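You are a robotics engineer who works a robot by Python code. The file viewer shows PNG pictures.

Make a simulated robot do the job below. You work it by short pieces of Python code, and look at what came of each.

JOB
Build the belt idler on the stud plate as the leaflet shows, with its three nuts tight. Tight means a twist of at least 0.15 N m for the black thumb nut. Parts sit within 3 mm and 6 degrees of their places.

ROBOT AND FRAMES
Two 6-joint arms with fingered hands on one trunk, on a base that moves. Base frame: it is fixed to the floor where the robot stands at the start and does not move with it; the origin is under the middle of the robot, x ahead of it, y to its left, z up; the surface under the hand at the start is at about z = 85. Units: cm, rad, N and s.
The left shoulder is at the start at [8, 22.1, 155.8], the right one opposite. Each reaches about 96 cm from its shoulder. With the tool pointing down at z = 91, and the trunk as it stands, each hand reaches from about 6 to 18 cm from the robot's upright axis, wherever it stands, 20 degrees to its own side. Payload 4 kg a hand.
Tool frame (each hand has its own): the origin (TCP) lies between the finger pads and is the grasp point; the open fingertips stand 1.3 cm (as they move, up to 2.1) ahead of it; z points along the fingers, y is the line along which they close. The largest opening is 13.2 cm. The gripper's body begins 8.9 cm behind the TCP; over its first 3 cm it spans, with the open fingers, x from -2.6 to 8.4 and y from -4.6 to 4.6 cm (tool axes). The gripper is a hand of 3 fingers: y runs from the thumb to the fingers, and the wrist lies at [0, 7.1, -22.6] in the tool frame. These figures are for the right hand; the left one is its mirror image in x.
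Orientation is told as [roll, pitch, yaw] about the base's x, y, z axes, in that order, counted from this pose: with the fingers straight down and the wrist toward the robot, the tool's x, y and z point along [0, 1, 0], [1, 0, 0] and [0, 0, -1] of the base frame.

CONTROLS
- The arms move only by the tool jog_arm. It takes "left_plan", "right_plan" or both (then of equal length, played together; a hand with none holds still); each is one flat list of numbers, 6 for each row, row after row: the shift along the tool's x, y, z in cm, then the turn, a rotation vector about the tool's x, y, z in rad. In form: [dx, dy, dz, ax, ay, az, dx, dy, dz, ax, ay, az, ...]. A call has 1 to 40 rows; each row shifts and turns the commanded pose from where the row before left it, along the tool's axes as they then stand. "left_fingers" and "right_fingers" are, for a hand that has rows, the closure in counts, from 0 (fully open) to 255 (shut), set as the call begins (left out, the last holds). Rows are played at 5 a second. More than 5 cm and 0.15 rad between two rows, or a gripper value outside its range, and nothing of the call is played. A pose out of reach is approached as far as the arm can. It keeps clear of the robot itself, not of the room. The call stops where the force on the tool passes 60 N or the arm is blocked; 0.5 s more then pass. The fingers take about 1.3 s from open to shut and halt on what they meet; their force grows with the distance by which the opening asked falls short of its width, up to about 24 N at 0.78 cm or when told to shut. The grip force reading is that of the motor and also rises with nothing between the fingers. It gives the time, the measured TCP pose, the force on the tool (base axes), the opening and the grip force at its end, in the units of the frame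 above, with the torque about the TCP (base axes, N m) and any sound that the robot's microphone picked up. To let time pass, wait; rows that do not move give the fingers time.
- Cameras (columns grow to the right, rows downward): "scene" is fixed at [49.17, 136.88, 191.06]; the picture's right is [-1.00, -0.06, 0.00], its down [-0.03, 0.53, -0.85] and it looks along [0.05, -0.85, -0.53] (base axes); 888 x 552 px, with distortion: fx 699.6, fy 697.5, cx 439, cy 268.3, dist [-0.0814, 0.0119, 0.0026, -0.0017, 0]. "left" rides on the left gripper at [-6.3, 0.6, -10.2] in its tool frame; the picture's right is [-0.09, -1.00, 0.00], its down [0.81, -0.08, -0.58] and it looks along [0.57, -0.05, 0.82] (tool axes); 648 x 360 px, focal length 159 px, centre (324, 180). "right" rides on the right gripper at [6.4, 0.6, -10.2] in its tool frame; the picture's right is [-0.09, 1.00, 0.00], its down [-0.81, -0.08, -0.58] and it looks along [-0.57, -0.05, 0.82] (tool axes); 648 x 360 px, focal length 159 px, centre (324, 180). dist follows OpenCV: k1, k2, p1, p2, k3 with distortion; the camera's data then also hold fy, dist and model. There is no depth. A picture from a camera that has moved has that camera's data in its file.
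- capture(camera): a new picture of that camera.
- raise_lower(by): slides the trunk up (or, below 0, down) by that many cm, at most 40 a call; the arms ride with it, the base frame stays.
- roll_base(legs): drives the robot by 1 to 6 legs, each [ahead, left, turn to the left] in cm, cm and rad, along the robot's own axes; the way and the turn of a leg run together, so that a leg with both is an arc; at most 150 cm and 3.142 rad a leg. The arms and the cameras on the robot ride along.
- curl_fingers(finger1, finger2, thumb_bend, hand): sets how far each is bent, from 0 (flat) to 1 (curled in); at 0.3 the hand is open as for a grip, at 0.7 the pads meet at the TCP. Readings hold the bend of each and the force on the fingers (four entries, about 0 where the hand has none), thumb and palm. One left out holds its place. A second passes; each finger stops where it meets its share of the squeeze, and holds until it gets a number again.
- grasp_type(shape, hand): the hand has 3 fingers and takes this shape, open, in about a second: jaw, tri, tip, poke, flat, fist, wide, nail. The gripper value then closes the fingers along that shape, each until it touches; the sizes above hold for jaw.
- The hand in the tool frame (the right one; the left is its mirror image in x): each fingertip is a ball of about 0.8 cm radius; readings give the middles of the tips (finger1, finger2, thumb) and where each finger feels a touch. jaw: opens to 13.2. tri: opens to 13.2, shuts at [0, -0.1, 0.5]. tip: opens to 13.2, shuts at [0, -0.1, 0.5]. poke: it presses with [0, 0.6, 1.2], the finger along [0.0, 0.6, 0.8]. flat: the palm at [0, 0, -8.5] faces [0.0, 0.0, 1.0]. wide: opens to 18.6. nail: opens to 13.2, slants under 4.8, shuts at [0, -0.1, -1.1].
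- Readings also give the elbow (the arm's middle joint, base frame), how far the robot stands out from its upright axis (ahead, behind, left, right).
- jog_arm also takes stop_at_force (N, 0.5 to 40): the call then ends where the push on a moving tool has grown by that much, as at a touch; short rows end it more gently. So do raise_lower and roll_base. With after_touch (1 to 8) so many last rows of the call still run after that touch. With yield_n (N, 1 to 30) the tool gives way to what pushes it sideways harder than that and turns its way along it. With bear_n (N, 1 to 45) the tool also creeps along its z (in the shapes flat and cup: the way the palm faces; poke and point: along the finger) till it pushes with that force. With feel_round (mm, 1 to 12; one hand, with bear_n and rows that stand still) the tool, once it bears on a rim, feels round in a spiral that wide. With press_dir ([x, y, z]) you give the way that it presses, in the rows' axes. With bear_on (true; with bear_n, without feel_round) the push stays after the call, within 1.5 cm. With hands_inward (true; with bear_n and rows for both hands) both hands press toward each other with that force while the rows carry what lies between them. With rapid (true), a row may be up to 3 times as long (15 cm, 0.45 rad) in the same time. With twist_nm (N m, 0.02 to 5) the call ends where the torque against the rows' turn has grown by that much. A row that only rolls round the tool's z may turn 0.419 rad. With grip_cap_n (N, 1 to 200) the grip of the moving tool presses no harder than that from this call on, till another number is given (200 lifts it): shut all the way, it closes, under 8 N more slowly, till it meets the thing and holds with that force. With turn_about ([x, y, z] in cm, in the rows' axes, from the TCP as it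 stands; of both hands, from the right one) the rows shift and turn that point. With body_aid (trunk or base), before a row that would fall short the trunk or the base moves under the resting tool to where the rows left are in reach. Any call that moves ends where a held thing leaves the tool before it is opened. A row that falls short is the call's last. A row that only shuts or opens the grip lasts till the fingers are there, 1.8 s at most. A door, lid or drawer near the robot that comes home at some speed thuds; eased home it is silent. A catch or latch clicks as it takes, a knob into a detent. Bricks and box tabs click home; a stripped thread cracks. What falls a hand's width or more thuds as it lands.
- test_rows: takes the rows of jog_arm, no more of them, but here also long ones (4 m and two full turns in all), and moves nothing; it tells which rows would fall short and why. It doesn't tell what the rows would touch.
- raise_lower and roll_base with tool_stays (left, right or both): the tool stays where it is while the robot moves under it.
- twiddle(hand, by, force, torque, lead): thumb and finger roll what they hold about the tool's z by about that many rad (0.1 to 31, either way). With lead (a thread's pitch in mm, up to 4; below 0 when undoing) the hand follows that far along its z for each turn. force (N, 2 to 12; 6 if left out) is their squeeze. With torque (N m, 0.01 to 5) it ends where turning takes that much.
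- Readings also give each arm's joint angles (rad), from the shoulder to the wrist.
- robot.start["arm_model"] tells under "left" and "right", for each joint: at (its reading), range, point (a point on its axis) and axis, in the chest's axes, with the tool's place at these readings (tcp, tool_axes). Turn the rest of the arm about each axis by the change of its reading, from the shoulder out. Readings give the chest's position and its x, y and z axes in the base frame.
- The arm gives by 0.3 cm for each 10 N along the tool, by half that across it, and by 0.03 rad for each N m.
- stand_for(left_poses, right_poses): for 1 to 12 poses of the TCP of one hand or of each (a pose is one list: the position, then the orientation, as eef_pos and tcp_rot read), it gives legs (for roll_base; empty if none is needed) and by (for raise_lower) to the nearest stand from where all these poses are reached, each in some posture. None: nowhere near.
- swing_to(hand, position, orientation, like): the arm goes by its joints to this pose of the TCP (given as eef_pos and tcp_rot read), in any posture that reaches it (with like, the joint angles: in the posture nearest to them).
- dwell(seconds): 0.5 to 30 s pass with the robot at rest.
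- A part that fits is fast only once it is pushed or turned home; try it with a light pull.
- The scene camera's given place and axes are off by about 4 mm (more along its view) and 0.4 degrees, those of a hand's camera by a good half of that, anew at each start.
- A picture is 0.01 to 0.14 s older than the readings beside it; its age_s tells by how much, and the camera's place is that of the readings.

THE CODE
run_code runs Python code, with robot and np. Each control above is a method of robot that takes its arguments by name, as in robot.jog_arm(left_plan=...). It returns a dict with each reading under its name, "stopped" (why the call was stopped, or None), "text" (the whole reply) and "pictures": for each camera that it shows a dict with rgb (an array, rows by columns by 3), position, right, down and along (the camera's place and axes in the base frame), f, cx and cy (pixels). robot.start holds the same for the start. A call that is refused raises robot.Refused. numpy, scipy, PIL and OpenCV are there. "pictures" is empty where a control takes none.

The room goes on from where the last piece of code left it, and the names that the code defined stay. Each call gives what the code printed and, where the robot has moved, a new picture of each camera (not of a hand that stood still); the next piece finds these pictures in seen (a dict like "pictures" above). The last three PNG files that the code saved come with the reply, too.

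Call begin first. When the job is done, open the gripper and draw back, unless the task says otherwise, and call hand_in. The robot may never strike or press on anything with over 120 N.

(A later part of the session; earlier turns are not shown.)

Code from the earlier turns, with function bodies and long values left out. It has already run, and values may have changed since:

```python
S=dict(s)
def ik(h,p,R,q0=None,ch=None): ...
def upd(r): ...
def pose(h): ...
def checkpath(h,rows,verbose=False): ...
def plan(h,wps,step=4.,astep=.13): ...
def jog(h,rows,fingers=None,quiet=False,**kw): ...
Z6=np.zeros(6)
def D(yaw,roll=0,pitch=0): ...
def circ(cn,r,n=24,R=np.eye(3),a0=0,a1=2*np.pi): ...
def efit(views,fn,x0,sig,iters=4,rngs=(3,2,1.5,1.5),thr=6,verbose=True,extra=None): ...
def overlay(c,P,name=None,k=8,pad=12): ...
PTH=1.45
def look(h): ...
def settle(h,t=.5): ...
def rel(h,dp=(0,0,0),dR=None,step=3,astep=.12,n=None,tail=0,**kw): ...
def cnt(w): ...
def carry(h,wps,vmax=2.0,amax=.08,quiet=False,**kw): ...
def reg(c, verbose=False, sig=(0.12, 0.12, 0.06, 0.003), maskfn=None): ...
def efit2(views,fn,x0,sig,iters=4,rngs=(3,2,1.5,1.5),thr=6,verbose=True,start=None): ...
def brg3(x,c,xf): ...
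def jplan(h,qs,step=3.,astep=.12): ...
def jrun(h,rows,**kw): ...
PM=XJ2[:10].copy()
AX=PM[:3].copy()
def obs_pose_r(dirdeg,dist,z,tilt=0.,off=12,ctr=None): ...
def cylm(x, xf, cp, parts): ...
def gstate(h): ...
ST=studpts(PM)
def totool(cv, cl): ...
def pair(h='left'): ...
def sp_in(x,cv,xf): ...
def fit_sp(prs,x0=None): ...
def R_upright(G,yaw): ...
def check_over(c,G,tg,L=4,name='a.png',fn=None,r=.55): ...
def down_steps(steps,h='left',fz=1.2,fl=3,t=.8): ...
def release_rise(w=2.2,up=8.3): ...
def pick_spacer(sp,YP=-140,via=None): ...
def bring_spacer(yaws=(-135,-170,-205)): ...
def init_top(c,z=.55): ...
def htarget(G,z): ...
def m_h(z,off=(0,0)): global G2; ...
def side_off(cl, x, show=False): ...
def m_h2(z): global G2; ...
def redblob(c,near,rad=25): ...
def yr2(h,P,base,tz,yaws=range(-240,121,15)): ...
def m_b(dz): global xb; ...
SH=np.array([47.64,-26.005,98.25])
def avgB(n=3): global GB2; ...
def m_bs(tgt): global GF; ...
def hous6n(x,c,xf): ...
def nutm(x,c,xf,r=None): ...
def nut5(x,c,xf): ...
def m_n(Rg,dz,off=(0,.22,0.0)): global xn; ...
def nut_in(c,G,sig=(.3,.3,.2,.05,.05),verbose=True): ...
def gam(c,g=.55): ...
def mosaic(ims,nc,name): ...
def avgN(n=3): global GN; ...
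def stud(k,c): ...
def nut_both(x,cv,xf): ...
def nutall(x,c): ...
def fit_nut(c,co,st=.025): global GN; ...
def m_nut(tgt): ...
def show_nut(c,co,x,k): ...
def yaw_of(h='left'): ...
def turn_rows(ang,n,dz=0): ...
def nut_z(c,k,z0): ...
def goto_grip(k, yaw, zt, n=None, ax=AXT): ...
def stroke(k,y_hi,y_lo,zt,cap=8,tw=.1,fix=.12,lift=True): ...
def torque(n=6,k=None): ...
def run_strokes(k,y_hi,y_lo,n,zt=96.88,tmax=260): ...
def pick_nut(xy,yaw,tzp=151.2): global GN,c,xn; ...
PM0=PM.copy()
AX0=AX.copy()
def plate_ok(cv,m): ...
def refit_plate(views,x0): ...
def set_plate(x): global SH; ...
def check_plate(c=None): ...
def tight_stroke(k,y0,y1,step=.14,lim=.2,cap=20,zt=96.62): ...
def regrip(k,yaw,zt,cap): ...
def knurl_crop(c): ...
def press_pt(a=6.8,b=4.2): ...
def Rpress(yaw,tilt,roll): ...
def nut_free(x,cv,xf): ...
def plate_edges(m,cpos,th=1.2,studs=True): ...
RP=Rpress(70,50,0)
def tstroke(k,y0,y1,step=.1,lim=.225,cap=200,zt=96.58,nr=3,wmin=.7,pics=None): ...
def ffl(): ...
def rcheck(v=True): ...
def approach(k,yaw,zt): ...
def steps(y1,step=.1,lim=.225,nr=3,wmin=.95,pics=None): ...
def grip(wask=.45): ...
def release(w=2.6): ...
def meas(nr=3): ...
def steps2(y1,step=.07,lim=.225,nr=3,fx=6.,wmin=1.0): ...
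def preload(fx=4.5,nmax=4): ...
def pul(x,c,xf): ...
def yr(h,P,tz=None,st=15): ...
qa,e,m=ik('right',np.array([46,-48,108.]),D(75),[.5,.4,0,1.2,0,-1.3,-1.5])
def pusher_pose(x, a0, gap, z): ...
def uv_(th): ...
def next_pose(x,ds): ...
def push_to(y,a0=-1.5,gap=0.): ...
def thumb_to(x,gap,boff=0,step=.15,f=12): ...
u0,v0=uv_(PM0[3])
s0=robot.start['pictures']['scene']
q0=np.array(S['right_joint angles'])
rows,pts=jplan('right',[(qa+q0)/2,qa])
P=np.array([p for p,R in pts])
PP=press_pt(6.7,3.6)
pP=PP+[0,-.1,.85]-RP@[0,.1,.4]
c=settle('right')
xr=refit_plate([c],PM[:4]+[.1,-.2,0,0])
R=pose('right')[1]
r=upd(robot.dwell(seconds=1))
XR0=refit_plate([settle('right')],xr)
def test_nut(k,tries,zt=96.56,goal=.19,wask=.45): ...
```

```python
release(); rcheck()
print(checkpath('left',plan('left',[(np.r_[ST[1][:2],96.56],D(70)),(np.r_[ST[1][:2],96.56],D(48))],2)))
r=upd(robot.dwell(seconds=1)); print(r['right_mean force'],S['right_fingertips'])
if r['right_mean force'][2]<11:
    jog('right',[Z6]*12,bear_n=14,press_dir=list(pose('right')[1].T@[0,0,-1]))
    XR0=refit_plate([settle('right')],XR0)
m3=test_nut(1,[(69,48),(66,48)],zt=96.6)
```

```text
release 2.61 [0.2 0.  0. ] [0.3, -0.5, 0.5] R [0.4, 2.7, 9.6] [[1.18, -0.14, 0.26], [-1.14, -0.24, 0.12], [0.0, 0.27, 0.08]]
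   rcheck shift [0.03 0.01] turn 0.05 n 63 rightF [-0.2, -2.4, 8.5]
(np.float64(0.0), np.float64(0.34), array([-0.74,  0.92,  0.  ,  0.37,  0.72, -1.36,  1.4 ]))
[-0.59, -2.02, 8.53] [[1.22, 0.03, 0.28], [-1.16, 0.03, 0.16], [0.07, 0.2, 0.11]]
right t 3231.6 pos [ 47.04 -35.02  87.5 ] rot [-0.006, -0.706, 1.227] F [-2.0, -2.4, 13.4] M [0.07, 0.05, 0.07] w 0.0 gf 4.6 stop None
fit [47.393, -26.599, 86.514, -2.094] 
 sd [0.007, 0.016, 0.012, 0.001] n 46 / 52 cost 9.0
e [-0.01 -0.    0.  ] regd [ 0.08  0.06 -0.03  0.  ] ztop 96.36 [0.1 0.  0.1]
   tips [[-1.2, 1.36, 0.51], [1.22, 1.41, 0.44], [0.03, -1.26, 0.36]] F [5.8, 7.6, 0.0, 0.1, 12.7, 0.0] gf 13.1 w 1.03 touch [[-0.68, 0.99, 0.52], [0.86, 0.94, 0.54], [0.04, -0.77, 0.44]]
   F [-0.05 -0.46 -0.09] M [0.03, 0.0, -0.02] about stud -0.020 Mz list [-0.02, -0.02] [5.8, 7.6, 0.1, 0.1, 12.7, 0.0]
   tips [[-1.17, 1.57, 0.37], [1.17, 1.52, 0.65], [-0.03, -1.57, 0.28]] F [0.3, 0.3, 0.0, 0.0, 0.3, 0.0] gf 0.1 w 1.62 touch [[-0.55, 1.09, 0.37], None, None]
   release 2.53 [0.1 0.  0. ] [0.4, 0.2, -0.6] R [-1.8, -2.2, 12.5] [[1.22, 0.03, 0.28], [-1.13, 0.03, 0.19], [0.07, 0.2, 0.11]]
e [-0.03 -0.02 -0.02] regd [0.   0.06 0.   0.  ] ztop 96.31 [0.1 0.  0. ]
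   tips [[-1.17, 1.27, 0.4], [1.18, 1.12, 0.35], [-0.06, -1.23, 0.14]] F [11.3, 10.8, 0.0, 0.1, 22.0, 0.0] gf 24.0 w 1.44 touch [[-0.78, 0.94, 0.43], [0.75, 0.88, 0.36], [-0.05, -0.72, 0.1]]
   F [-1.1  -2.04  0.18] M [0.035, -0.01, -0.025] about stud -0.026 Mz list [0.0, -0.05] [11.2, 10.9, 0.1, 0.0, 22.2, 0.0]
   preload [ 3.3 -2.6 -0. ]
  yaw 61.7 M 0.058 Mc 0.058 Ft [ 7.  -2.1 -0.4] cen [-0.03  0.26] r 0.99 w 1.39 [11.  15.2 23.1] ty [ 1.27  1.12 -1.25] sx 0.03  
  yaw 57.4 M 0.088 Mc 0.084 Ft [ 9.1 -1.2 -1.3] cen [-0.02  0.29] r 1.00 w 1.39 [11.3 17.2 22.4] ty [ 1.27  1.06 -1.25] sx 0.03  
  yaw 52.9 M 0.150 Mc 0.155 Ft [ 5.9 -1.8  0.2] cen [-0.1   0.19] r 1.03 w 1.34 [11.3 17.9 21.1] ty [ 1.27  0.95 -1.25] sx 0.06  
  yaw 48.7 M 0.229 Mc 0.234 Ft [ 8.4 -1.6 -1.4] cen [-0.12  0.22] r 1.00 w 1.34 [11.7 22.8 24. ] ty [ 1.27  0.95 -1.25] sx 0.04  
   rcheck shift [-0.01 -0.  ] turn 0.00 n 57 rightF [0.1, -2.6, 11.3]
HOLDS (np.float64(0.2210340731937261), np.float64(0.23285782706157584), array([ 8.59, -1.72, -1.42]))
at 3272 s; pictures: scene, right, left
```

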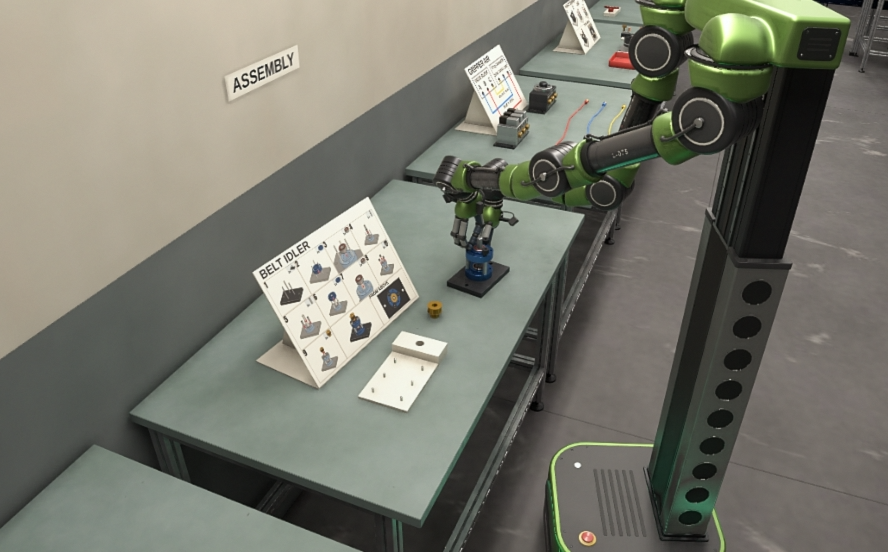

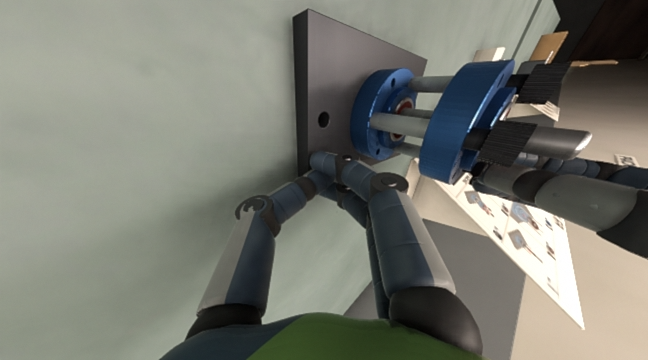

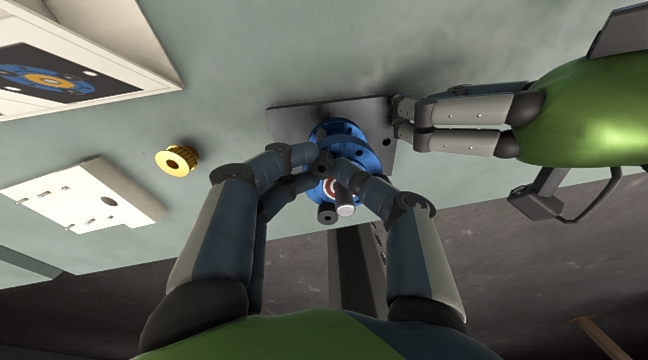

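```python
r=jog('left',[Z6]*3,fingers=cnt(1.5),quiet=True); gstate('left'); print(S['left_wrist_force'])
assert ffl().max()<10
release(); goto_grip(1,yaw_of(),101,n=4); rcheck()
carry('left',[([48,-18,106],D(70)),([48,-4,106],D(88))],vmax=3,quiet=True)
q0=np.array(S['left_joint angles'])
qT,e,m=ik('left',np.array([48,-4,106.]),D(-175),[0,.4,0,1.2,-.6,-1.3,-2])
rows,pts=jplan('left',[(q0+qT)/2,qT]); P=np.array([p for p,R in pts]); print(len(rows),P.min(0),P.max(0),checkpath('left',rows))
assert P[:,2].min()>104 and P[:,0].max()<61 and P[:,1].min()>-16.5
jrun('left',rows)
carry('left',[(np.r_[ST[0][:2],103],D(-172))],vmax=3,quiet=True)
r=upd(robot.dwell(seconds=1)); print(r['right_mean force']); rcheck()
goto_grip(0,-172,100.5,n=3); goto_grip(0,-172,98.0,n=4)
m2=test_nut(0,[(-173,-199),(-168,-199),(-178,-200)],zt=96.57)
```

```text
tips [[-1.19, 1.45, 0.53], [1.21, 1.43, 0.37], [-0.06, -1.59, 0.31]] F [0.0, 0.0, 0.0, 0.0, 0.1, 0.1] gf 1.3 w 1.72 touch [[-0.86, 0.93, 0.42], [0.61, 0.77, 0.52], [0.03, -0.85, 0.45]]
[-2.3, 2.2, 3.7]
   release 2.48 [0.  0.1 0.1] [-0.2, 1.1, 4.1] R [-0.4, -2.1, 4.6] [[1.2, 0.92, 0.78], [-1.21, 1.07, 0.82], [-0.01, 0.22, -0.02]]
   rcheck shift [ 0.03 -0.01] turn -0.21 n 58 rightF [0.5, 2.3, 9.5]
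42 [ 48.28 -15.25 105.81] [ 59.53  -3.94 112.9 ] (np.float64(0.0), np.float64(0.31), array([-0.67,  0.2 ,  0.  ,  1.87, -0.46, -1.53, -2.49]))
left t 3297.7 pos [ 48.37  -6.51 105.69] rot [0.17, -0.053, -2.901] F [-1.1, 0.5, 0.4] M [-0.01, 0.01, 0.02] w 2.51 gf 0.0 stop None
left t 3298.7 pos [ 48.38  -3.93 105.78] rot [0.004, -0.001, -3.055] F [-0.3, 0.0, 0.2] M [0.04, 0.0, -0.01] w 2.51 gf 0.2 stop None
[0.52, 1.37, 9.63]
   rcheck shift [ 0.02 -0.03] turn -0.20 n 63 rightF [0.6, 0.5, 9.7]
e [ 0.03 -0.05  0.01] regd [0.12 0.03 0.09 0.  ] ztop 96.44 [0.1 0.  0.1]
   tips [[-1.16, 1.29, 0.41], [1.22, 1.29, 0.41], [-0.02, -1.26, 0.2]] F [12.9, 11.2, 0.0, 0.0, 20.1, 0.0] gf 24.0 w 1.47 touch [[-0.69, 1.06, 0.37], [0.77, 0.98, 0.37], [0.0, -0.65, 0.25]]
   F [ 0.82  2.18 -0.03] M [0.04, 0.035, -0.02] about stud -0.015 Mz list [-0.02, -0.02] [13.3, 10.4, 0.0, 0.1, 19.9, 0.0]
   preload [ 3.5 -0.6 -0.3]
  yaw -176.6 M 0.067 Mc 0.065 Ft [ 3.5 -0.4  0.2] cen [0.03 0.29] r 1.00 w 1.43 [11.3 15.8 19.5] ty [ 1.16  1.29 -1.43] sx -0.01  
  yaw 179.8 M 0.050 Mc 0.049 Ft [ 4.  -0.5 -0.1] cen [0.19 0.27] r 0.97 w 1.47 [ 9.4 16.1 19.9] ty [ 1.    1.29 -1.43] sx -0.05  
  yaw 176.1 M 0.116 Mc 0.114 Ft [ 5.7 -0.   0.2] cen [0.13 0.29] r 0.94 w 1.5 [ 8.6 18.5 19.8] ty [ 1.    1.29 -1.43] sx -0.09  
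  yaw 172.3 M 0.194 Mc 0.191 Ft [ 4.8  0.  -0.4] cen [0.08 0.3 ] r 0.96 w 1.51 [ 8.9 19.5 20.8] ty [ 1.    1.29 -1.43] sx -0.11  
  yaw 168.8 M 0.232 Mc 0.236 Ft [ 3.4  0.  -0. ] cen [0.03 0.14] r 0.96 w 1.46 [ 9.  20.7 21.1] ty [ 1.03  1.29 -1.43] sx -0.14  
   rcheck shift [ 0.02 -0.03] turn -0.20 n 57 rightF [0.7, 2.3, 8.2]
HOLDS (np.float64(0.24421151373002514), np.float64(0.24436395696204907), array([3.31, 0.06, 0.07]))
at 3332 s; pictures: scene, left
```

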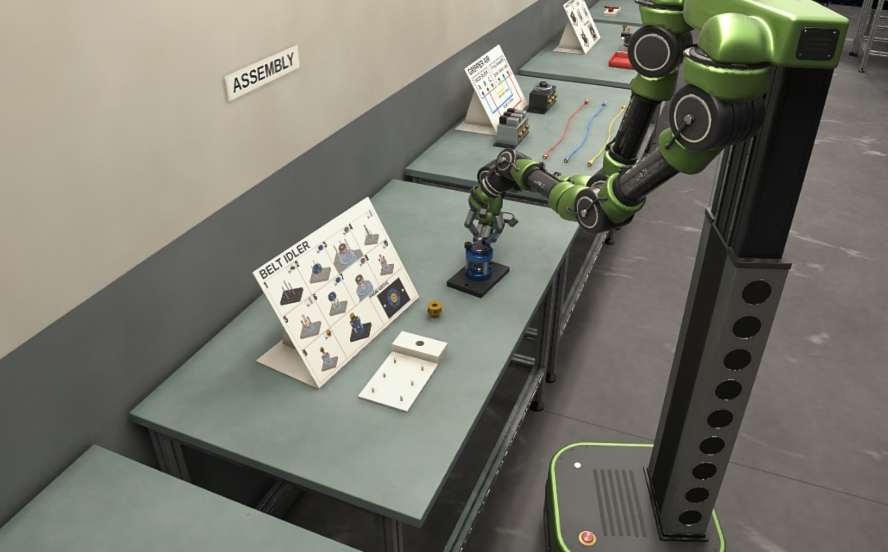

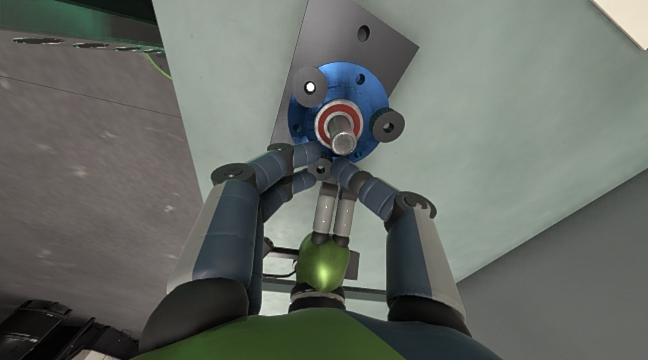

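```python
r=jog('left',[Z6]*3,fingers=cnt(1.5),quiet=True); gstate('left'); print(S['left_wrist_force'])
assert ffl().max()<10
release(); goto_grip(0,yaw_of(),101.5,n=4); rcheck()
rel('right',[0,0,1.5],step=.4,tail=1)
rel('right',[-1,-6,7],step=1.5,tail=1)
jog('left',[Z6]*5,fingers=cnt(7),quiet=True)
X=[]
for p_,yw in (([47,-26,102],-180),([48,-25,102],-160),([47,-25,101],-195)):
    carry('left',[(p_,D(yw))],vmax=2.5,quiet=True); cl=settle('left'); X.append(refit_plate([cl],PM[:4]))
X=np.array(X); print(X-PM0[:4]); set_plate(X.mean(0))
print(yr('right',[43,-41.5,86.9]))
```

```text
tips [[-1.24, 1.25, 0.35], [1.14, 1.5, 0.44], [0.08, -1.41, 0.24]] F [2.1, 4.5, 0.1, 0.0, 2.7, 0.0] gf 0.1 w 1.52 touch [[-0.72, 0.7, 0.4], [0.72, 0.99, 0.4], [0.15, -0.69, 0.27]]
[-2.3, -2.6, -1.1]
   release 2.51 [0.  0.1 0.1] [-0.7, -0.2, -0.2] R [1.4, 2.4, 9.3] [[1.18, 0.59, 0.65], [-1.27, 0.62, 0.58], [0.07, 0.24, 0.07]]
   rcheck shift [ 0.02 -0.03] turn -0.20 n 65 rightF [0.6, 2.6, 8.4]
right t 3338.7 pos [ 46.89 -34.72  88.45] rot [-0.009, -0.705, 1.228] F [-0.3, -0.6, 0.1] M [0.0, 0.02, 0.01] w 0.0 gf 12.7 stop None
right t 3341.0 pos [ 46.17 -40.69  95.45] rot [-0.009, -0.705, 1.228] F [0.2, -0.4, 0.5] M [0.02, 0.01, 0.03] w 0.0 gf 24.3 stop None
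fit [47.456, -26.481, 86.548, -2.096] 
 sd [0.008, 0.007, 0.017, 0.001] n 78 / 78 cost 9.7
fit [47.361, -26.547, 86.538, -2.094] 
 sd [0.008, 0.008, 0.017, 0.001] n 75 / 75 cost 10.7
fit [47.406, -26.508, 86.515, -2.096] 
 sd [0.008, 0.007, 0.017, 0.001] n 77 / 78 cost 10.5
[[-0.14 -0.43  0.01 -0.03]
 [-0.24 -0.49  0.   -0.03]
 [-0.19 -0.46 -0.02 -0.03]]
plate [ 47.41 -26.51  86.54  -2.1 ] turned deg -1.75 moved [-0.19 -0.46  0.  ]
-180(0.60+) -165(0.86+) -150(0.70+) -135(0.53+) -120(0.37+) -105(0.22+) -90(0.09+) 30(0.07-) 45(0.19-) 60(0.34-) 75(0.50-) 90(0.66-) 105(0.83-) 120(0.66-) 135(0.31-) 165(0.23+)
at 3354 s; pictures: scene, right, left
```

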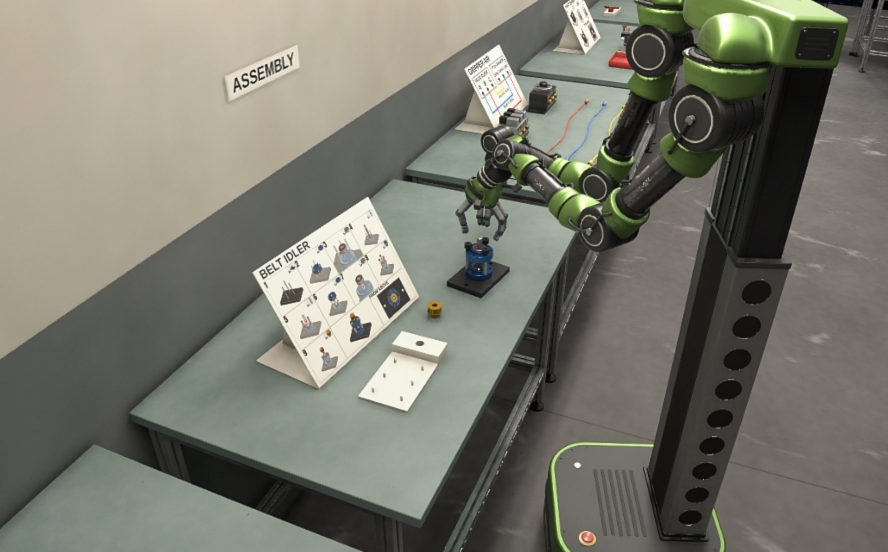

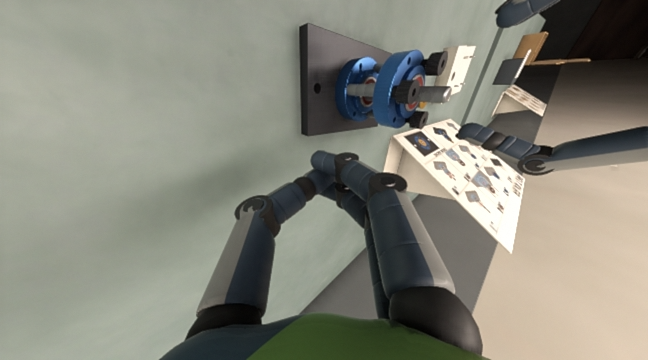

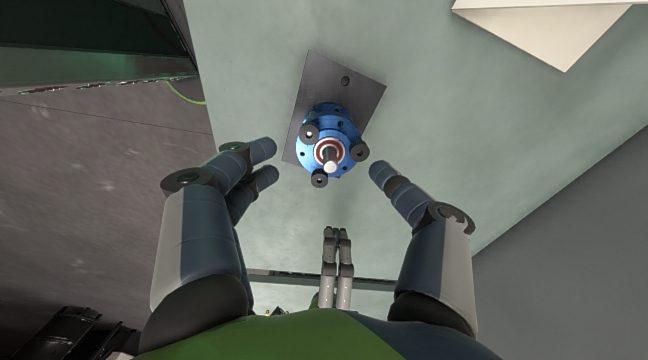

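```python
carry('left',[([50,-18,103],D(-180)),([57,-9,101],D(-180))],vmax=2.5,quiet=True)
cP4=settle('left')
u,v=uv_(PM[3]); RN=D(np.degrees(PM0[3])+180+2)
def back_pose(x,gap,z,b=3.0):
    u,v=uv_(x[3]); pc=np.r_[x[:2]+u*(8+.8+gap)+v*b,z]; return pc-RN@np.r_[0,7.4,0]
p=back_pose(PM[:4],1.5,86.95); print(p)
carry('right',[(p+[0,-1,13],RN)],vmax=2.5)
jog('right',[Z6]*7,fingers=0,quiet=True); print(S['right_fingertips'])
carry('right',[(p+[0,0,3],RN)],vmax=2.)
c=settle('right'); xr=refit_plate([c],PM[:4]); print(xr-PM[:4])
P,Tn=plate_edges(np.r_[xr,PM[4:]],c['position'],PTH); overlay(c,P,'a.png',k=6)
```

```text
[ 41.57 -43.56  86.95]
right t 3364.4 pos [ 41.44 -44.52 100.11] rot [0.0, -0.001, 1.112] F [-0.7, -0.2, 0.1] M [0.0, -0.02, -0.04] w 0.0 gf 24.0 stop None
[[1.19, 7.37, 0.51], [-1.21, 7.41, 0.5], [0.01, -7.6, 0.4]]
right t 3368.6 pos [ 41.59 -43.53  89.96] rot [0.0, 0.001, 1.112] F [0.0, -0.4, -0.7] M [0.06, 0.02, 0.05] w 13.19 gf 0.0 stop None
fit [47.512, -26.435, 86.596, -2.096] 
 sd [0.007, 0.009, 0.011, 0.001] n 56 / 60 cost 16.9
[ 0.1   0.08  0.06 -0.  ]
at 3369 s; pictures: scene, right, left, a.png
```

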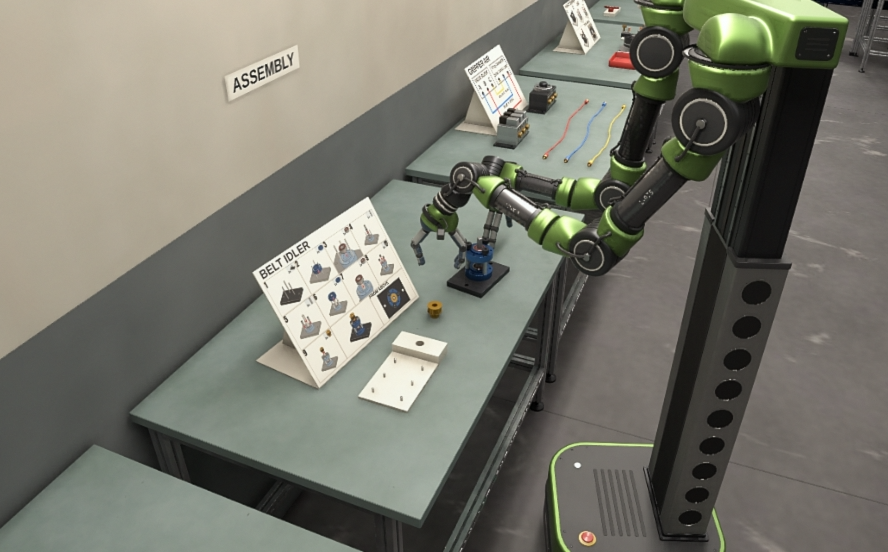

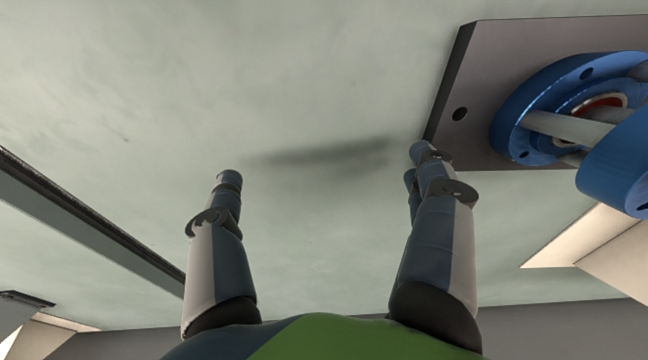

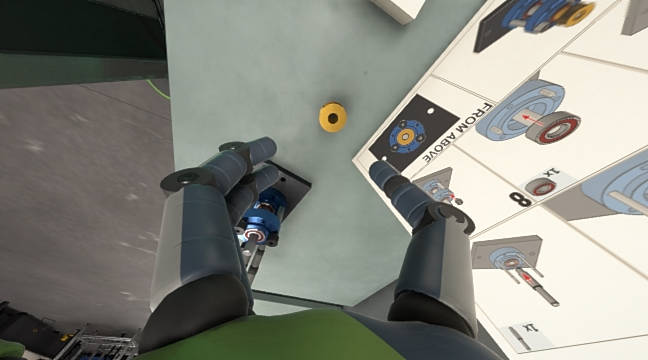

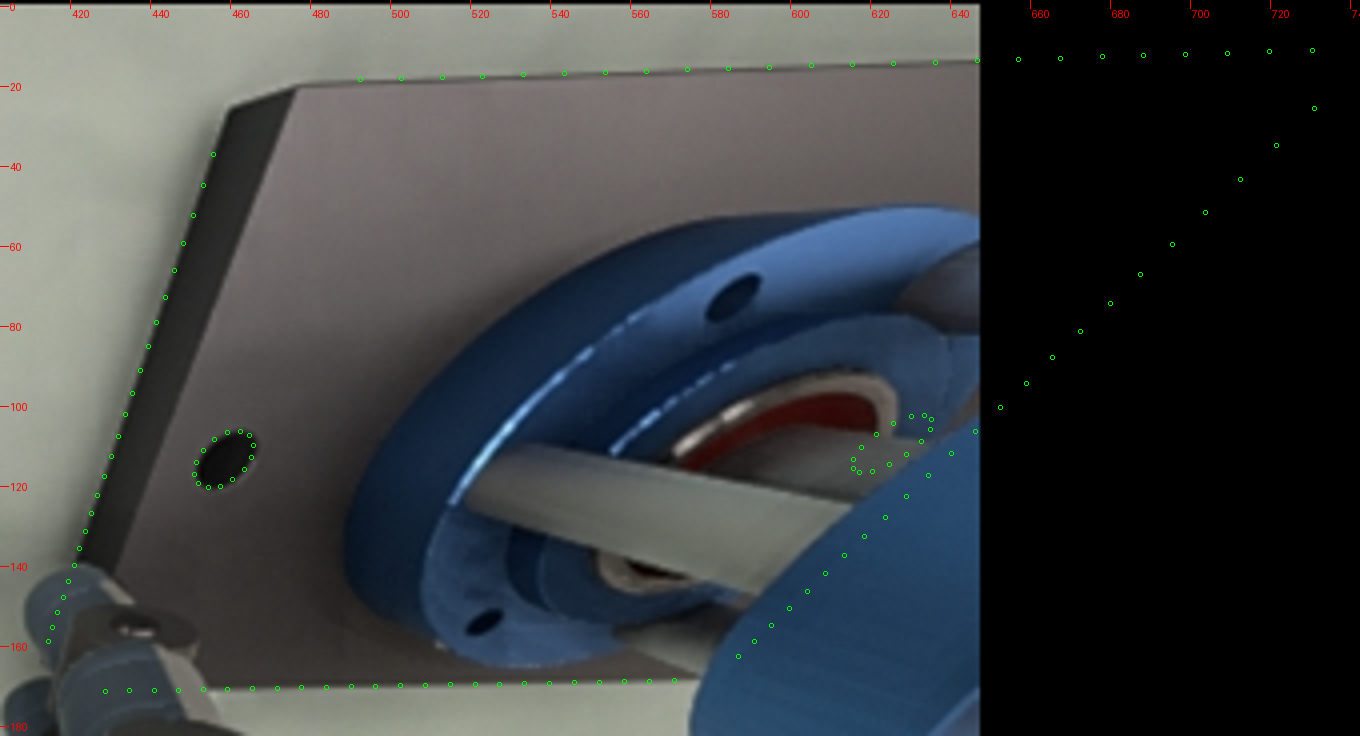

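```python
p=back_pose(xr,1.0,86.95)
rel('right',p-c['tp'],step=.5,stop_at_force=3,tail=1)
c=settle('right'); x0=refit_plate([c],xr); tgt=x0+np.r_[PM0[:2]-PM[:2],0,PM0[3]-PM[3]]
dirn=np.r_[-u0,0]
r=rel('right',dirn*1.4,step=.1,stop_at_force=2.)
for i in range(5):
    c=settle('right'); xr=refit_plate([c],x0 if i==0 else xr); togo=(tgt[:2]-xr[:2])@dirn[:2]; print('to go %.2f'%togo,(xr-tgt).round(3),S['right_mean force'])
    if togo<.1: break
    r=rel('right',dirn*min(.3,togo),step=.1,stop_at_force=12,tail=2)
rel('right',-dirn*1.5,step=.4,tail=1); rel('right',[0,-1,13],step=2,stop_at_force=4,tail=1)
```

```text
right t 3371.3 pos [ 41.84 -43.08  86.84] rot [0.0, 0.001, 1.114] F [-0.3, -0.5, 0.0] M [-0.04, 0.02, 0.01] w 13.19 gf 0.0 stop None
fit [47.529, -26.457, 86.551, -2.096] 
 sd [0.022, 0.013, 0.018, 0.002] n 34 / 43 cost 13.6
right t 3374.9 pos [ 42.28 -42.09  86.91] rot [0.0, 0.001, 1.112] F [-0.3, -2.1, -0.4] M [-0.02, 0.02, -0.07] w 13.15 gf 0.1 stop stopped in row 13 (right hand): the force on the tool changed by as much as was asked; the commanded pose now lies on the row's line, as far along as the tool got
fit [47.317, -26.536, 86.556, -2.092] 
 sd [0.015, 0.009, 0.015, 0.002] n 40 / 51 cost 9.0
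to go 0.66 [-0.4  -0.54  0.01 -0.03] [-0.68, -2.33, -0.33]
right t 3376.8 pos [ 42.24 -42.08  86.8 ] rot [-0.002, 0.001, 1.109] F [-3.2, -4.8, 1.0] M [0.01, -0.01, -0.08] w 13.2 gf 0.0 stop None
fit [47.372, -26.557, 86.559, -2.093] 
 sd [0.013, 0.009, 0.014, 0.002] n 38 / 51 cost 13.6
to go 0.66 [-0.35 -0.56  0.01 -0.03] [-2.46, -5.32, 0.66]
right t 3378.9 pos [ 42.39 -41.9   86.84] rot [0.001, 0.005, 1.105] F [-2.0, -9.3, -0.8] M [-0.07, 0.04, -0.23] w 13.16 gf 0.0 stop None
fit [47.377, -26.266, 86.539, -2.076] 
 sd [0.017, 0.01, 0.017, 0.002] n 36 / 48 cost 10.4
to go 0.40 [-0.34 -0.27 -0.01 -0.01] [-2.88, -8.83, -0.47]
right t 3380.6 pos [ 42.59 -41.54  86.88] rot [0.0, 0.005, 1.107] F [-2.7, -6.0, -1.6] M [-0.13, 0.07, -0.16] w 13.14 gf 0.0 stop None
fit [47.391, -26.155, 86.534, -2.032] 
 sd [0.021, 0.015, 0.018, 0.004] n 23 / 50 cost 12.5
to go 0.29 [-0.33 -0.16 -0.02  0.03] [-2.2, -6.23, -1.21]
right t 3382.6 pos [ 42.71 -41.41  86.94] rot [0.0, -0.001, 1.112] F [-5.7, -8.7, 3.2] M [0.15, -0.11, 0.01] w 13.2 gf 0.0 stop None
fit [47.486, -26.083, 86.539, -2.056] 
 sd [0.011, 0.012, 0.015, 0.002] n 27 / 50 cost 9.8
to go 0.19 [-0.23 -0.09 -0.01  0.01] [-5.44, -7.77, 2.95]
right t 3384.2 pos [ 42.9  -41.36  86.94] rot [0.001, 0.002, 1.109] F [-3.4, -7.4, 1.8] M [0.05, -0.07, -0.09] w 13.15 gf 0.1 stop None
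right t 3385.8 pos [ 42.29 -42.11  86.78] rot [0.001, -0.001, 1.111] F [0.1, 0.3, 0.5] M [0.01, -0.03, -0.02] w 13.16 gf 0.1 stop None
right t 3391.6 pos [ 42.06 -43.09  99.99] rot [0.001, -0.001, 1.111] F [0.7, -0.5, 0.7] M [-0.02, -0.02, 0.01] w 13.2 gf 0.1 stop None
at 3392 s; pictures: scene, right
```

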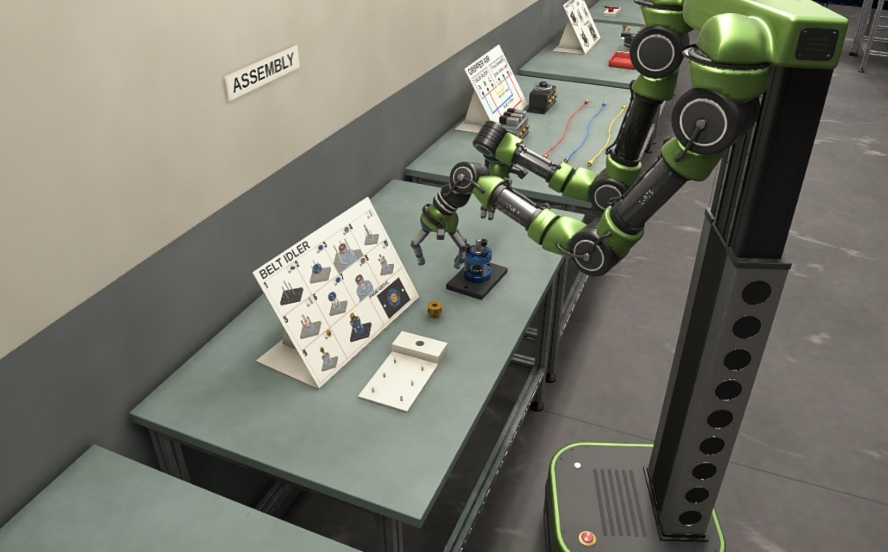

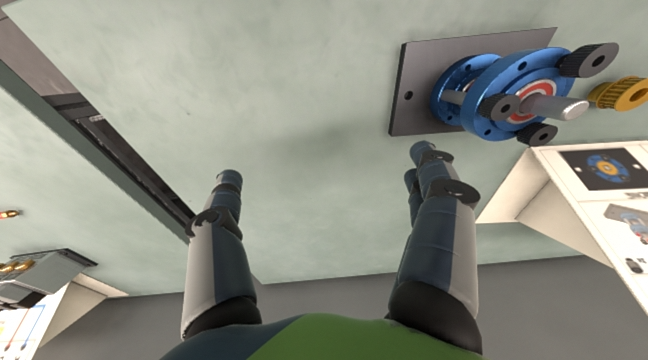

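```python
jog('right',[Z6]*4,fingers=cnt(9),quiet=True)
p,R=obs_pose_r(226,25,100.5,ctr=AX0); print(p,ik('right',p,R))
carry('right',[([41,-44,101],None),(p,R)],vmax=2.5)
X=[];VS=[]
for p_,yw in (([49,-19,103],-180),([47,-26,102],-180),([48,-25,101],-155),([47,-25,101],-195),([47.5,-26,100],-170)):
    carry('left',[(p_,D(yw))],vmax=2.5,quiet=True); cl=settle('left'); X.append(refit_plate([cl],X[-1] if X else PM0[:4])); VS.append(cl)
X=np.array(X); print(X-PM0[:4]); set_plate(X.mean(0))
VS=[reg(c) for c in VS]; co=reg(look('right'))
ims=[overlay(c,np.vstack([circ(SH,.75,12)[0],circ(np.r_[SH[:2],95.24],.75,12)[0]]),k=12,pad=14) for c in VS[1:]+[co]]
mosaic(ims,3,'a.png')
```

```text
[ 40.98 -38.72  99.9 ] (array([ 1.03,  0.11,  0.  ,  1.35,  0.79, -1.85, -1.98]), np.float64(2.8765926568159063e-12), np.float64(0.15966435998411233))
right t 3394.7 pos [ 41.18 -44.13 100.82] rot [-0.001, -0.001, 1.111] F [0.2, 0.1, 0.2] M [0.01, -0.02, 0.01] w 9.05 gf 0.0 stop None
right t 3399.6 pos [ 40.95 -38.71  99.96] rot [0.18, -1.564, 0.835] F [0.1, 0.4, 1.0] M [0.03, -0.02, -0.03] w 9.05 gf 0.0 stop None
fit [47.829, -25.469, 86.537, -2.039] 
 sd [0.015, 0.011, 0.019, 0.003] n 71 / 73 cost 25.1
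fit [47.727, -25.587, 86.553, -2.039] 
 sd [0.008, 0.008, 0.016, 0.002] n 84 / 86 cost 23.0
fit [47.871, -25.544, 86.544, -2.041] 
 sd [0.008, 0.007, 0.016, 0.001] n 79 / 81 cost 12.7
fit [47.693, -25.636, 86.549, -2.042] 
 sd [0.009, 0.008, 0.018, 0.002] n 73 / 80 cost 17.6
fit [47.806, -25.562, 86.561, -2.043] 
 sd [0.007, 0.007, 0.018, 0.001] n 73 / 76 cost 15.5
[[0.23 0.58 0.   0.03]
 [0.13 0.47 0.02 0.03]
 [0.27 0.51 0.01 0.02]
 [0.1  0.42 0.01 0.02]
 [0.21 0.49 0.02 0.02]]
plate [ 47.78 -25.56  86.54  -2.04] turned deg 1.37 moved [0.19 0.49 0.  ]
at 3413 s; pictures: scene, right, left, a.png
```

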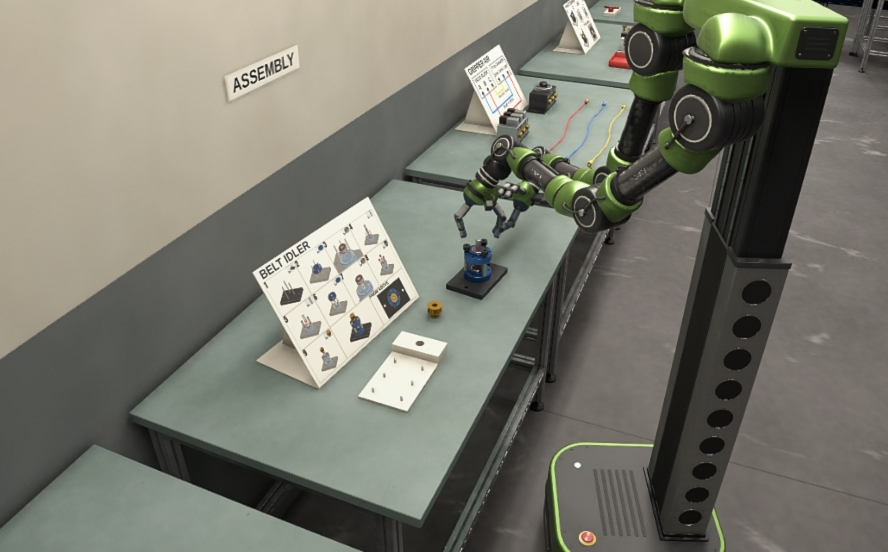

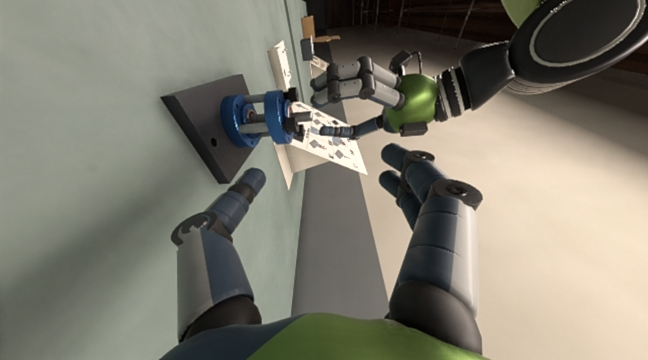

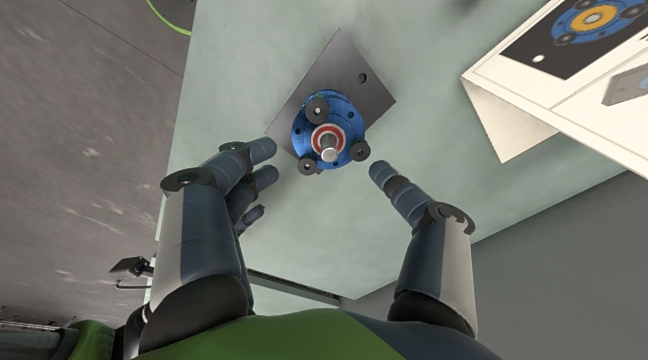

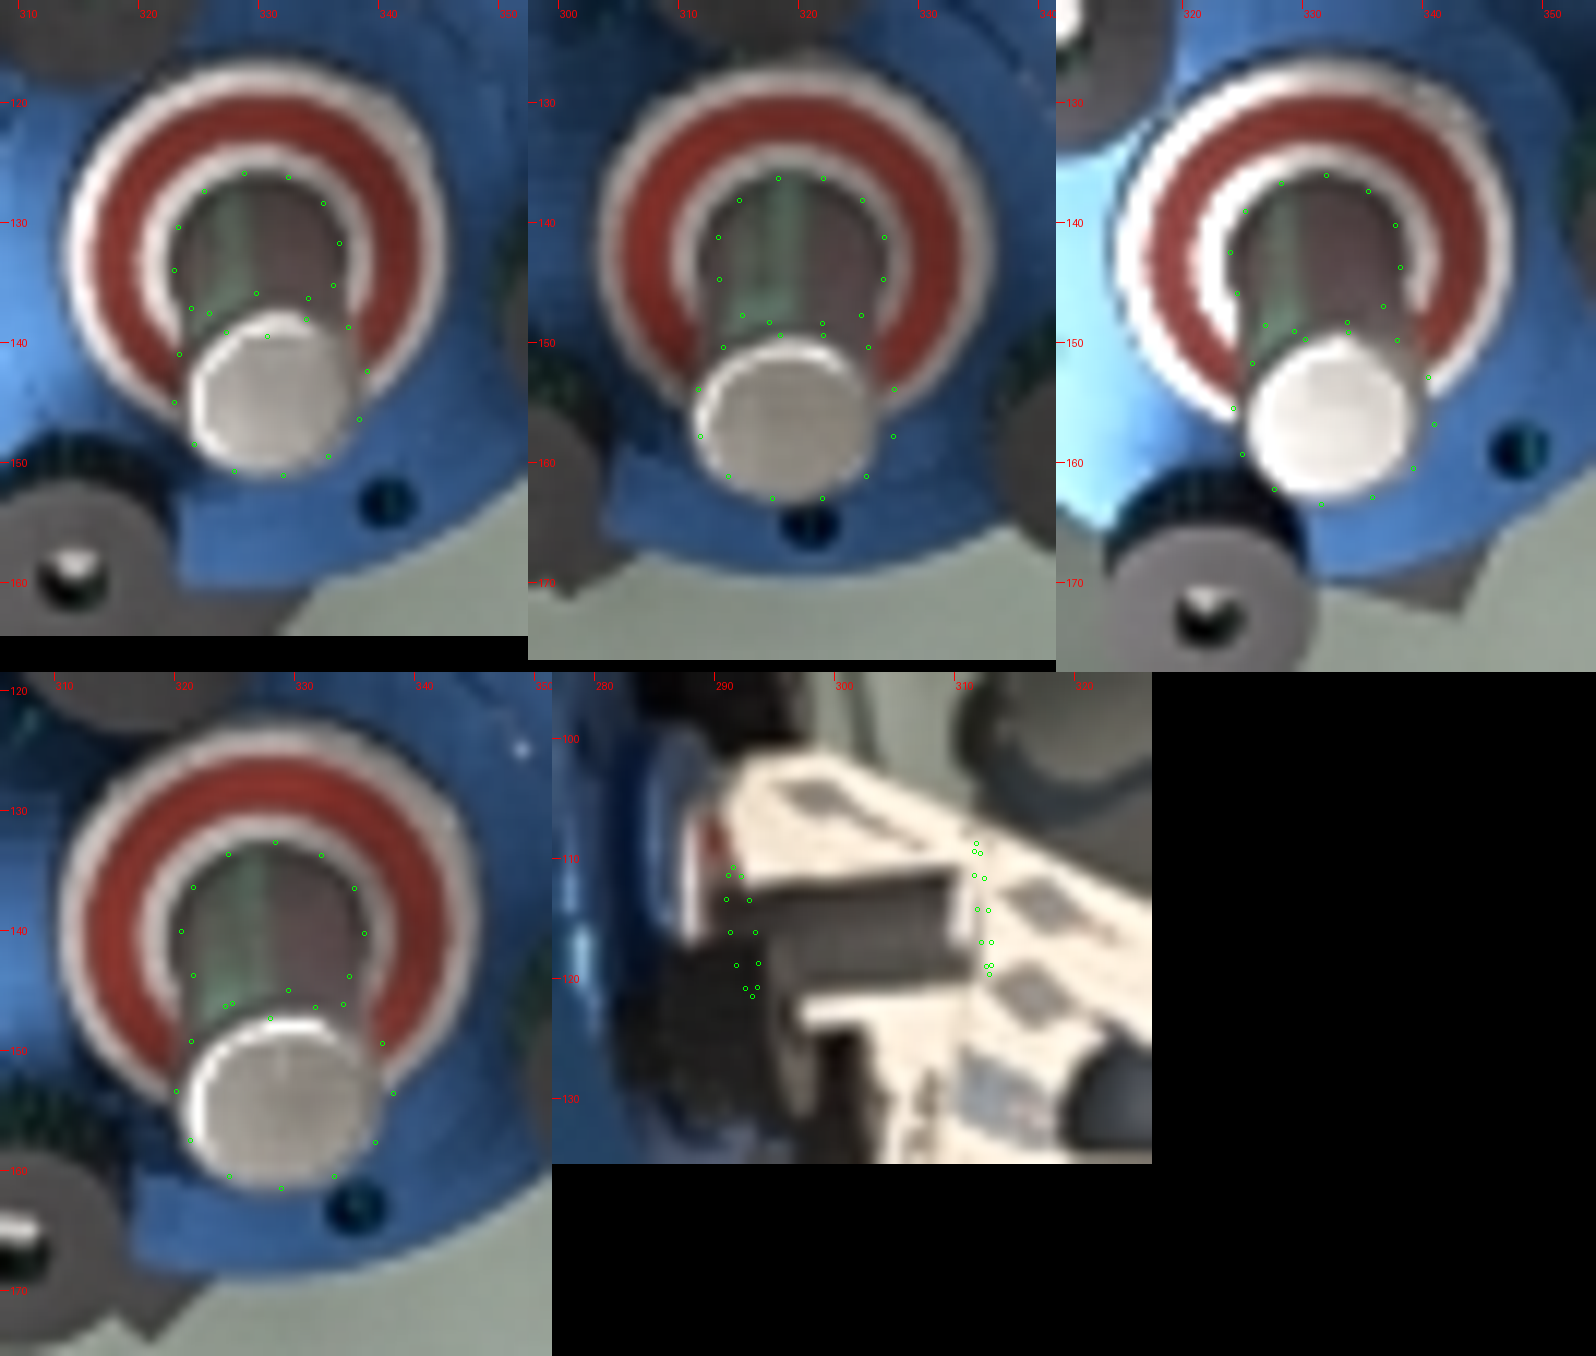

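```python
import cv2
sc=robot.capture(camera='scene')['pictures']['scene']
def shift(box):
    x0,y0,x1,y1=box
    a=cv2.cvtColor(s0['rgb'],cv2.COLOR_RGB2GRAY).astype(np.float32); b=cv2.cvtColor(sc['rgb'],cv2.COLOR_RGB2GRAY).astype(np.float32)
    k=8; A=cv2.resize(a[y0:y1,x0:x1],None,fx=k,fy=k,interpolation=cv2.INTER_CUBIC); B=cv2.resize(b[y0-5:y1+5,x0-5:x1+5],None,fx=k,fy=k,interpolation=cv2.INTER_CUBIC)
    m=cv2.matchTemplate(B,A,cv2.TM_CCOEFF_NORMED); j,i=np.unravel_index(m.argmax(),m.shape); return (i/k-5,j/k-5,round(float(m.max()),3))
print('corner D',shift((442,279,453,292)),'corner A',shift((474,290,489,303)),'hole',shift((462,283,471,290)),'leaflet',shift((360,195,378,210)),'tray',shift((395,330,445,345)))
def shf(x,c,xf):
    o=np.array([x[0],x[1],x[2]]); of=np.array(xf[:3])
    P1=cylm(np.r_[o,0,0],np.r_[of,0,0],c['position'],[('far',.05,0,x[3]),('side',.2,2.6,x[3])])
    return P1
xs=efit(VS[1:],shf,[*SH,.75],[.1,.1,.1,.05]); print(xs[:3]-SH, SH-AX)
xb=efit2(VS[1:],brg3,[*SH[:2],95.24,0,0],[.2,.2,.2,.005,.005]); print(xb[:2]-SH[:2])
```

```text
corner D (np.float64(-0.25), np.float64(1.25), 0.994) corner A (np.float64(0.0), np.float64(0.875), 0.979) hole (np.float64(-0.25), np.float64(1.125), 0.869) leaflet (np.float64(0.0), np.float64(0.0), 1.0) tray (np.float64(-5.0), np.float64(-4.375), 0.693)
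fit [47.854, -25.604, 98.117, 0.747] 
 sd [0.007, 0.023, 0.051, 0.006] n 121 / 152 cost 75.4
[ 0.03 -0.09 -0.13] [ 0.04  0.05 11.71]
fit [47.806, -25.575, 95.24, -0.005, -0.002] 
 sd [0.005, 0.011, 0.035, 0.005, 0.005] n 195 / 256 cost 64.0
[-0.02 -0.06]
at 3413 s; pictures: none, as the robot has not moved
```

```python
SHrel=None
jog('left',[Z6]*5,fingers=cnt(4),quiet=True)
RL2=D(165); tp=np.array(S['left_fingertips']); u,v=uv_(PM[3]); f2=tp[np.argmax([(RL2@t)[:2]@u for t in tp])]; print(f2,[round((RL2@t)[:2]@u,2) for t in tp])
pc=np.r_[PM[:2]-u*(8+.8+1.2)+v*2.8,86.95]; p=pc-RL2@np.r_[f2[:2],0]; print(p)
carry('left',[(p+[0,0,15],RL2),(p+[0,0,3],RL2)],vmax=2.5)
c=reg(settle('left')); rel('left',p-c['tp'],step=.5,stop_at_force=3,tail=1)
XR0=refit_plate([settle('right')],PM[:4]); need=(PM0[:2]-PM[:2])@u; print('need',need)
r=rel('left',np.r_[u*1.6,0],step=.1,stop_at_force=2.)
for i in range(10):
    upd(robot.dwell(seconds=.5)); d=rcheck(False); print('moved %.2f side %.2f turn %.2f'%(d[:2]@u,d[:2]@v,np.degrees(d[3])),S['left_mean force'])
    if d[:2]@u>need-.12: break
    r=jog('left',[np.r_[pose('left')[1].T@np.r_[u*.06,0],0,0,0]]*2+[Z6],quiet=True)
    if np.linalg.norm(r['left_wrist_force'])>14: break
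rel('left',np.r_[-u*1.5,0],step=.4,tail=1); rel('left',[0,0,14],step=2,stop_at_force=4,tail=1); d=rcheck()
```

```text
[1.21 2.83 0.51] [np.float64(-0.54), np.float64(1.77), np.float64(-0.62)]
[ 57.86 -17.48  86.95]
left t 3417.4 pos [ 57.9  -17.75 101.8 ] rot [0.001, 0.001, 2.877] F [-0.4, 0.2, 0.6] M [0.02, 0.02, 0.02] w 4.01 gf 0.1 stop None
left t 3419.5 pos [ 58.15 -17.23  89.96] rot [0.001, -0.001, 2.878] F [-0.1, -0.4, 0.7] M [0.05, 0.03, -0.02] w 4.01 gf 0.2 stop None
left t 3422.0 pos [ 57.94 -17.65  86.89] rot [0.003, 0.001, 2.877] F [0.4, 0.4, 0.0] M [0.0, 0.0, 0.03] w 4.01 gf 0.0 stop None
fit [47.537, -25.699, 86.556, -2.043] 
 sd [0.013, 0.015, 0.015, 0.002] n 83 / 92 cost 16.1
need 0.5252047385758327
left t 3426.5 pos [ 57.32 -18.75  87.05] rot [0.0, 0.0, 2.874] F [0.9, 2.3, 1.0] M [-0.05, 0.03, -0.09] w 3.96 gf 0.0 stop stopped in row 17 (left hand): the force on the tool changed by as much as was asked; the commanded pose now lies on the row's line, as far along as the tool got
moved 0.02 side -0.01 turn 0.00 [1.05, 2.17, 1.04]
moved 0.02 side -0.01 turn 0.00 [2.1, 2.02, -0.4]
moved 0.03 side -0.01 turn 0.00 [2.26, 3.17, -0.07]
moved 0.03 side -0.01 turn -0.01 [2.63, 4.96, 0.94]
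moved 0.07 side -0.08 turn 0.06 [4.5, 8.9, 3.13]
moved 0.16 side -0.08 turn -0.22 [4.57, 9.46, 2.98]
moved 0.25 side -0.08 turn -0.46 [4.77, 7.64, 2.17]
moved 0.34 side -0.07 turn -0.66 [5.62, 8.16, 2.9]
moved 0.49 side -0.10 turn -0.85 [5.01, 5.76, 0.22]
left t 3438.5 pos [ 57.59 -18.24  87.01] rot [0.002, -0.002, 2.878] F [-0.1, -0.4, -1.1] M [0.01, 0.03, 0.01] w 4.03 gf 0.1 stop None
left t 3444.6 pos [ 57.45 -18.59 101.04] rot [0.002, 0.0, 2.878] F [-0.5, -0.2, 0.3] M [-0.01, 0.02, -0.02] w 4.03 gf 0.0 stop None
   rcheck shift [-0.34 -0.45] turn -0.83 n 90 rightF [0.3, -0.4, -0.9]
at 3445 s; pictures: scene, left
```

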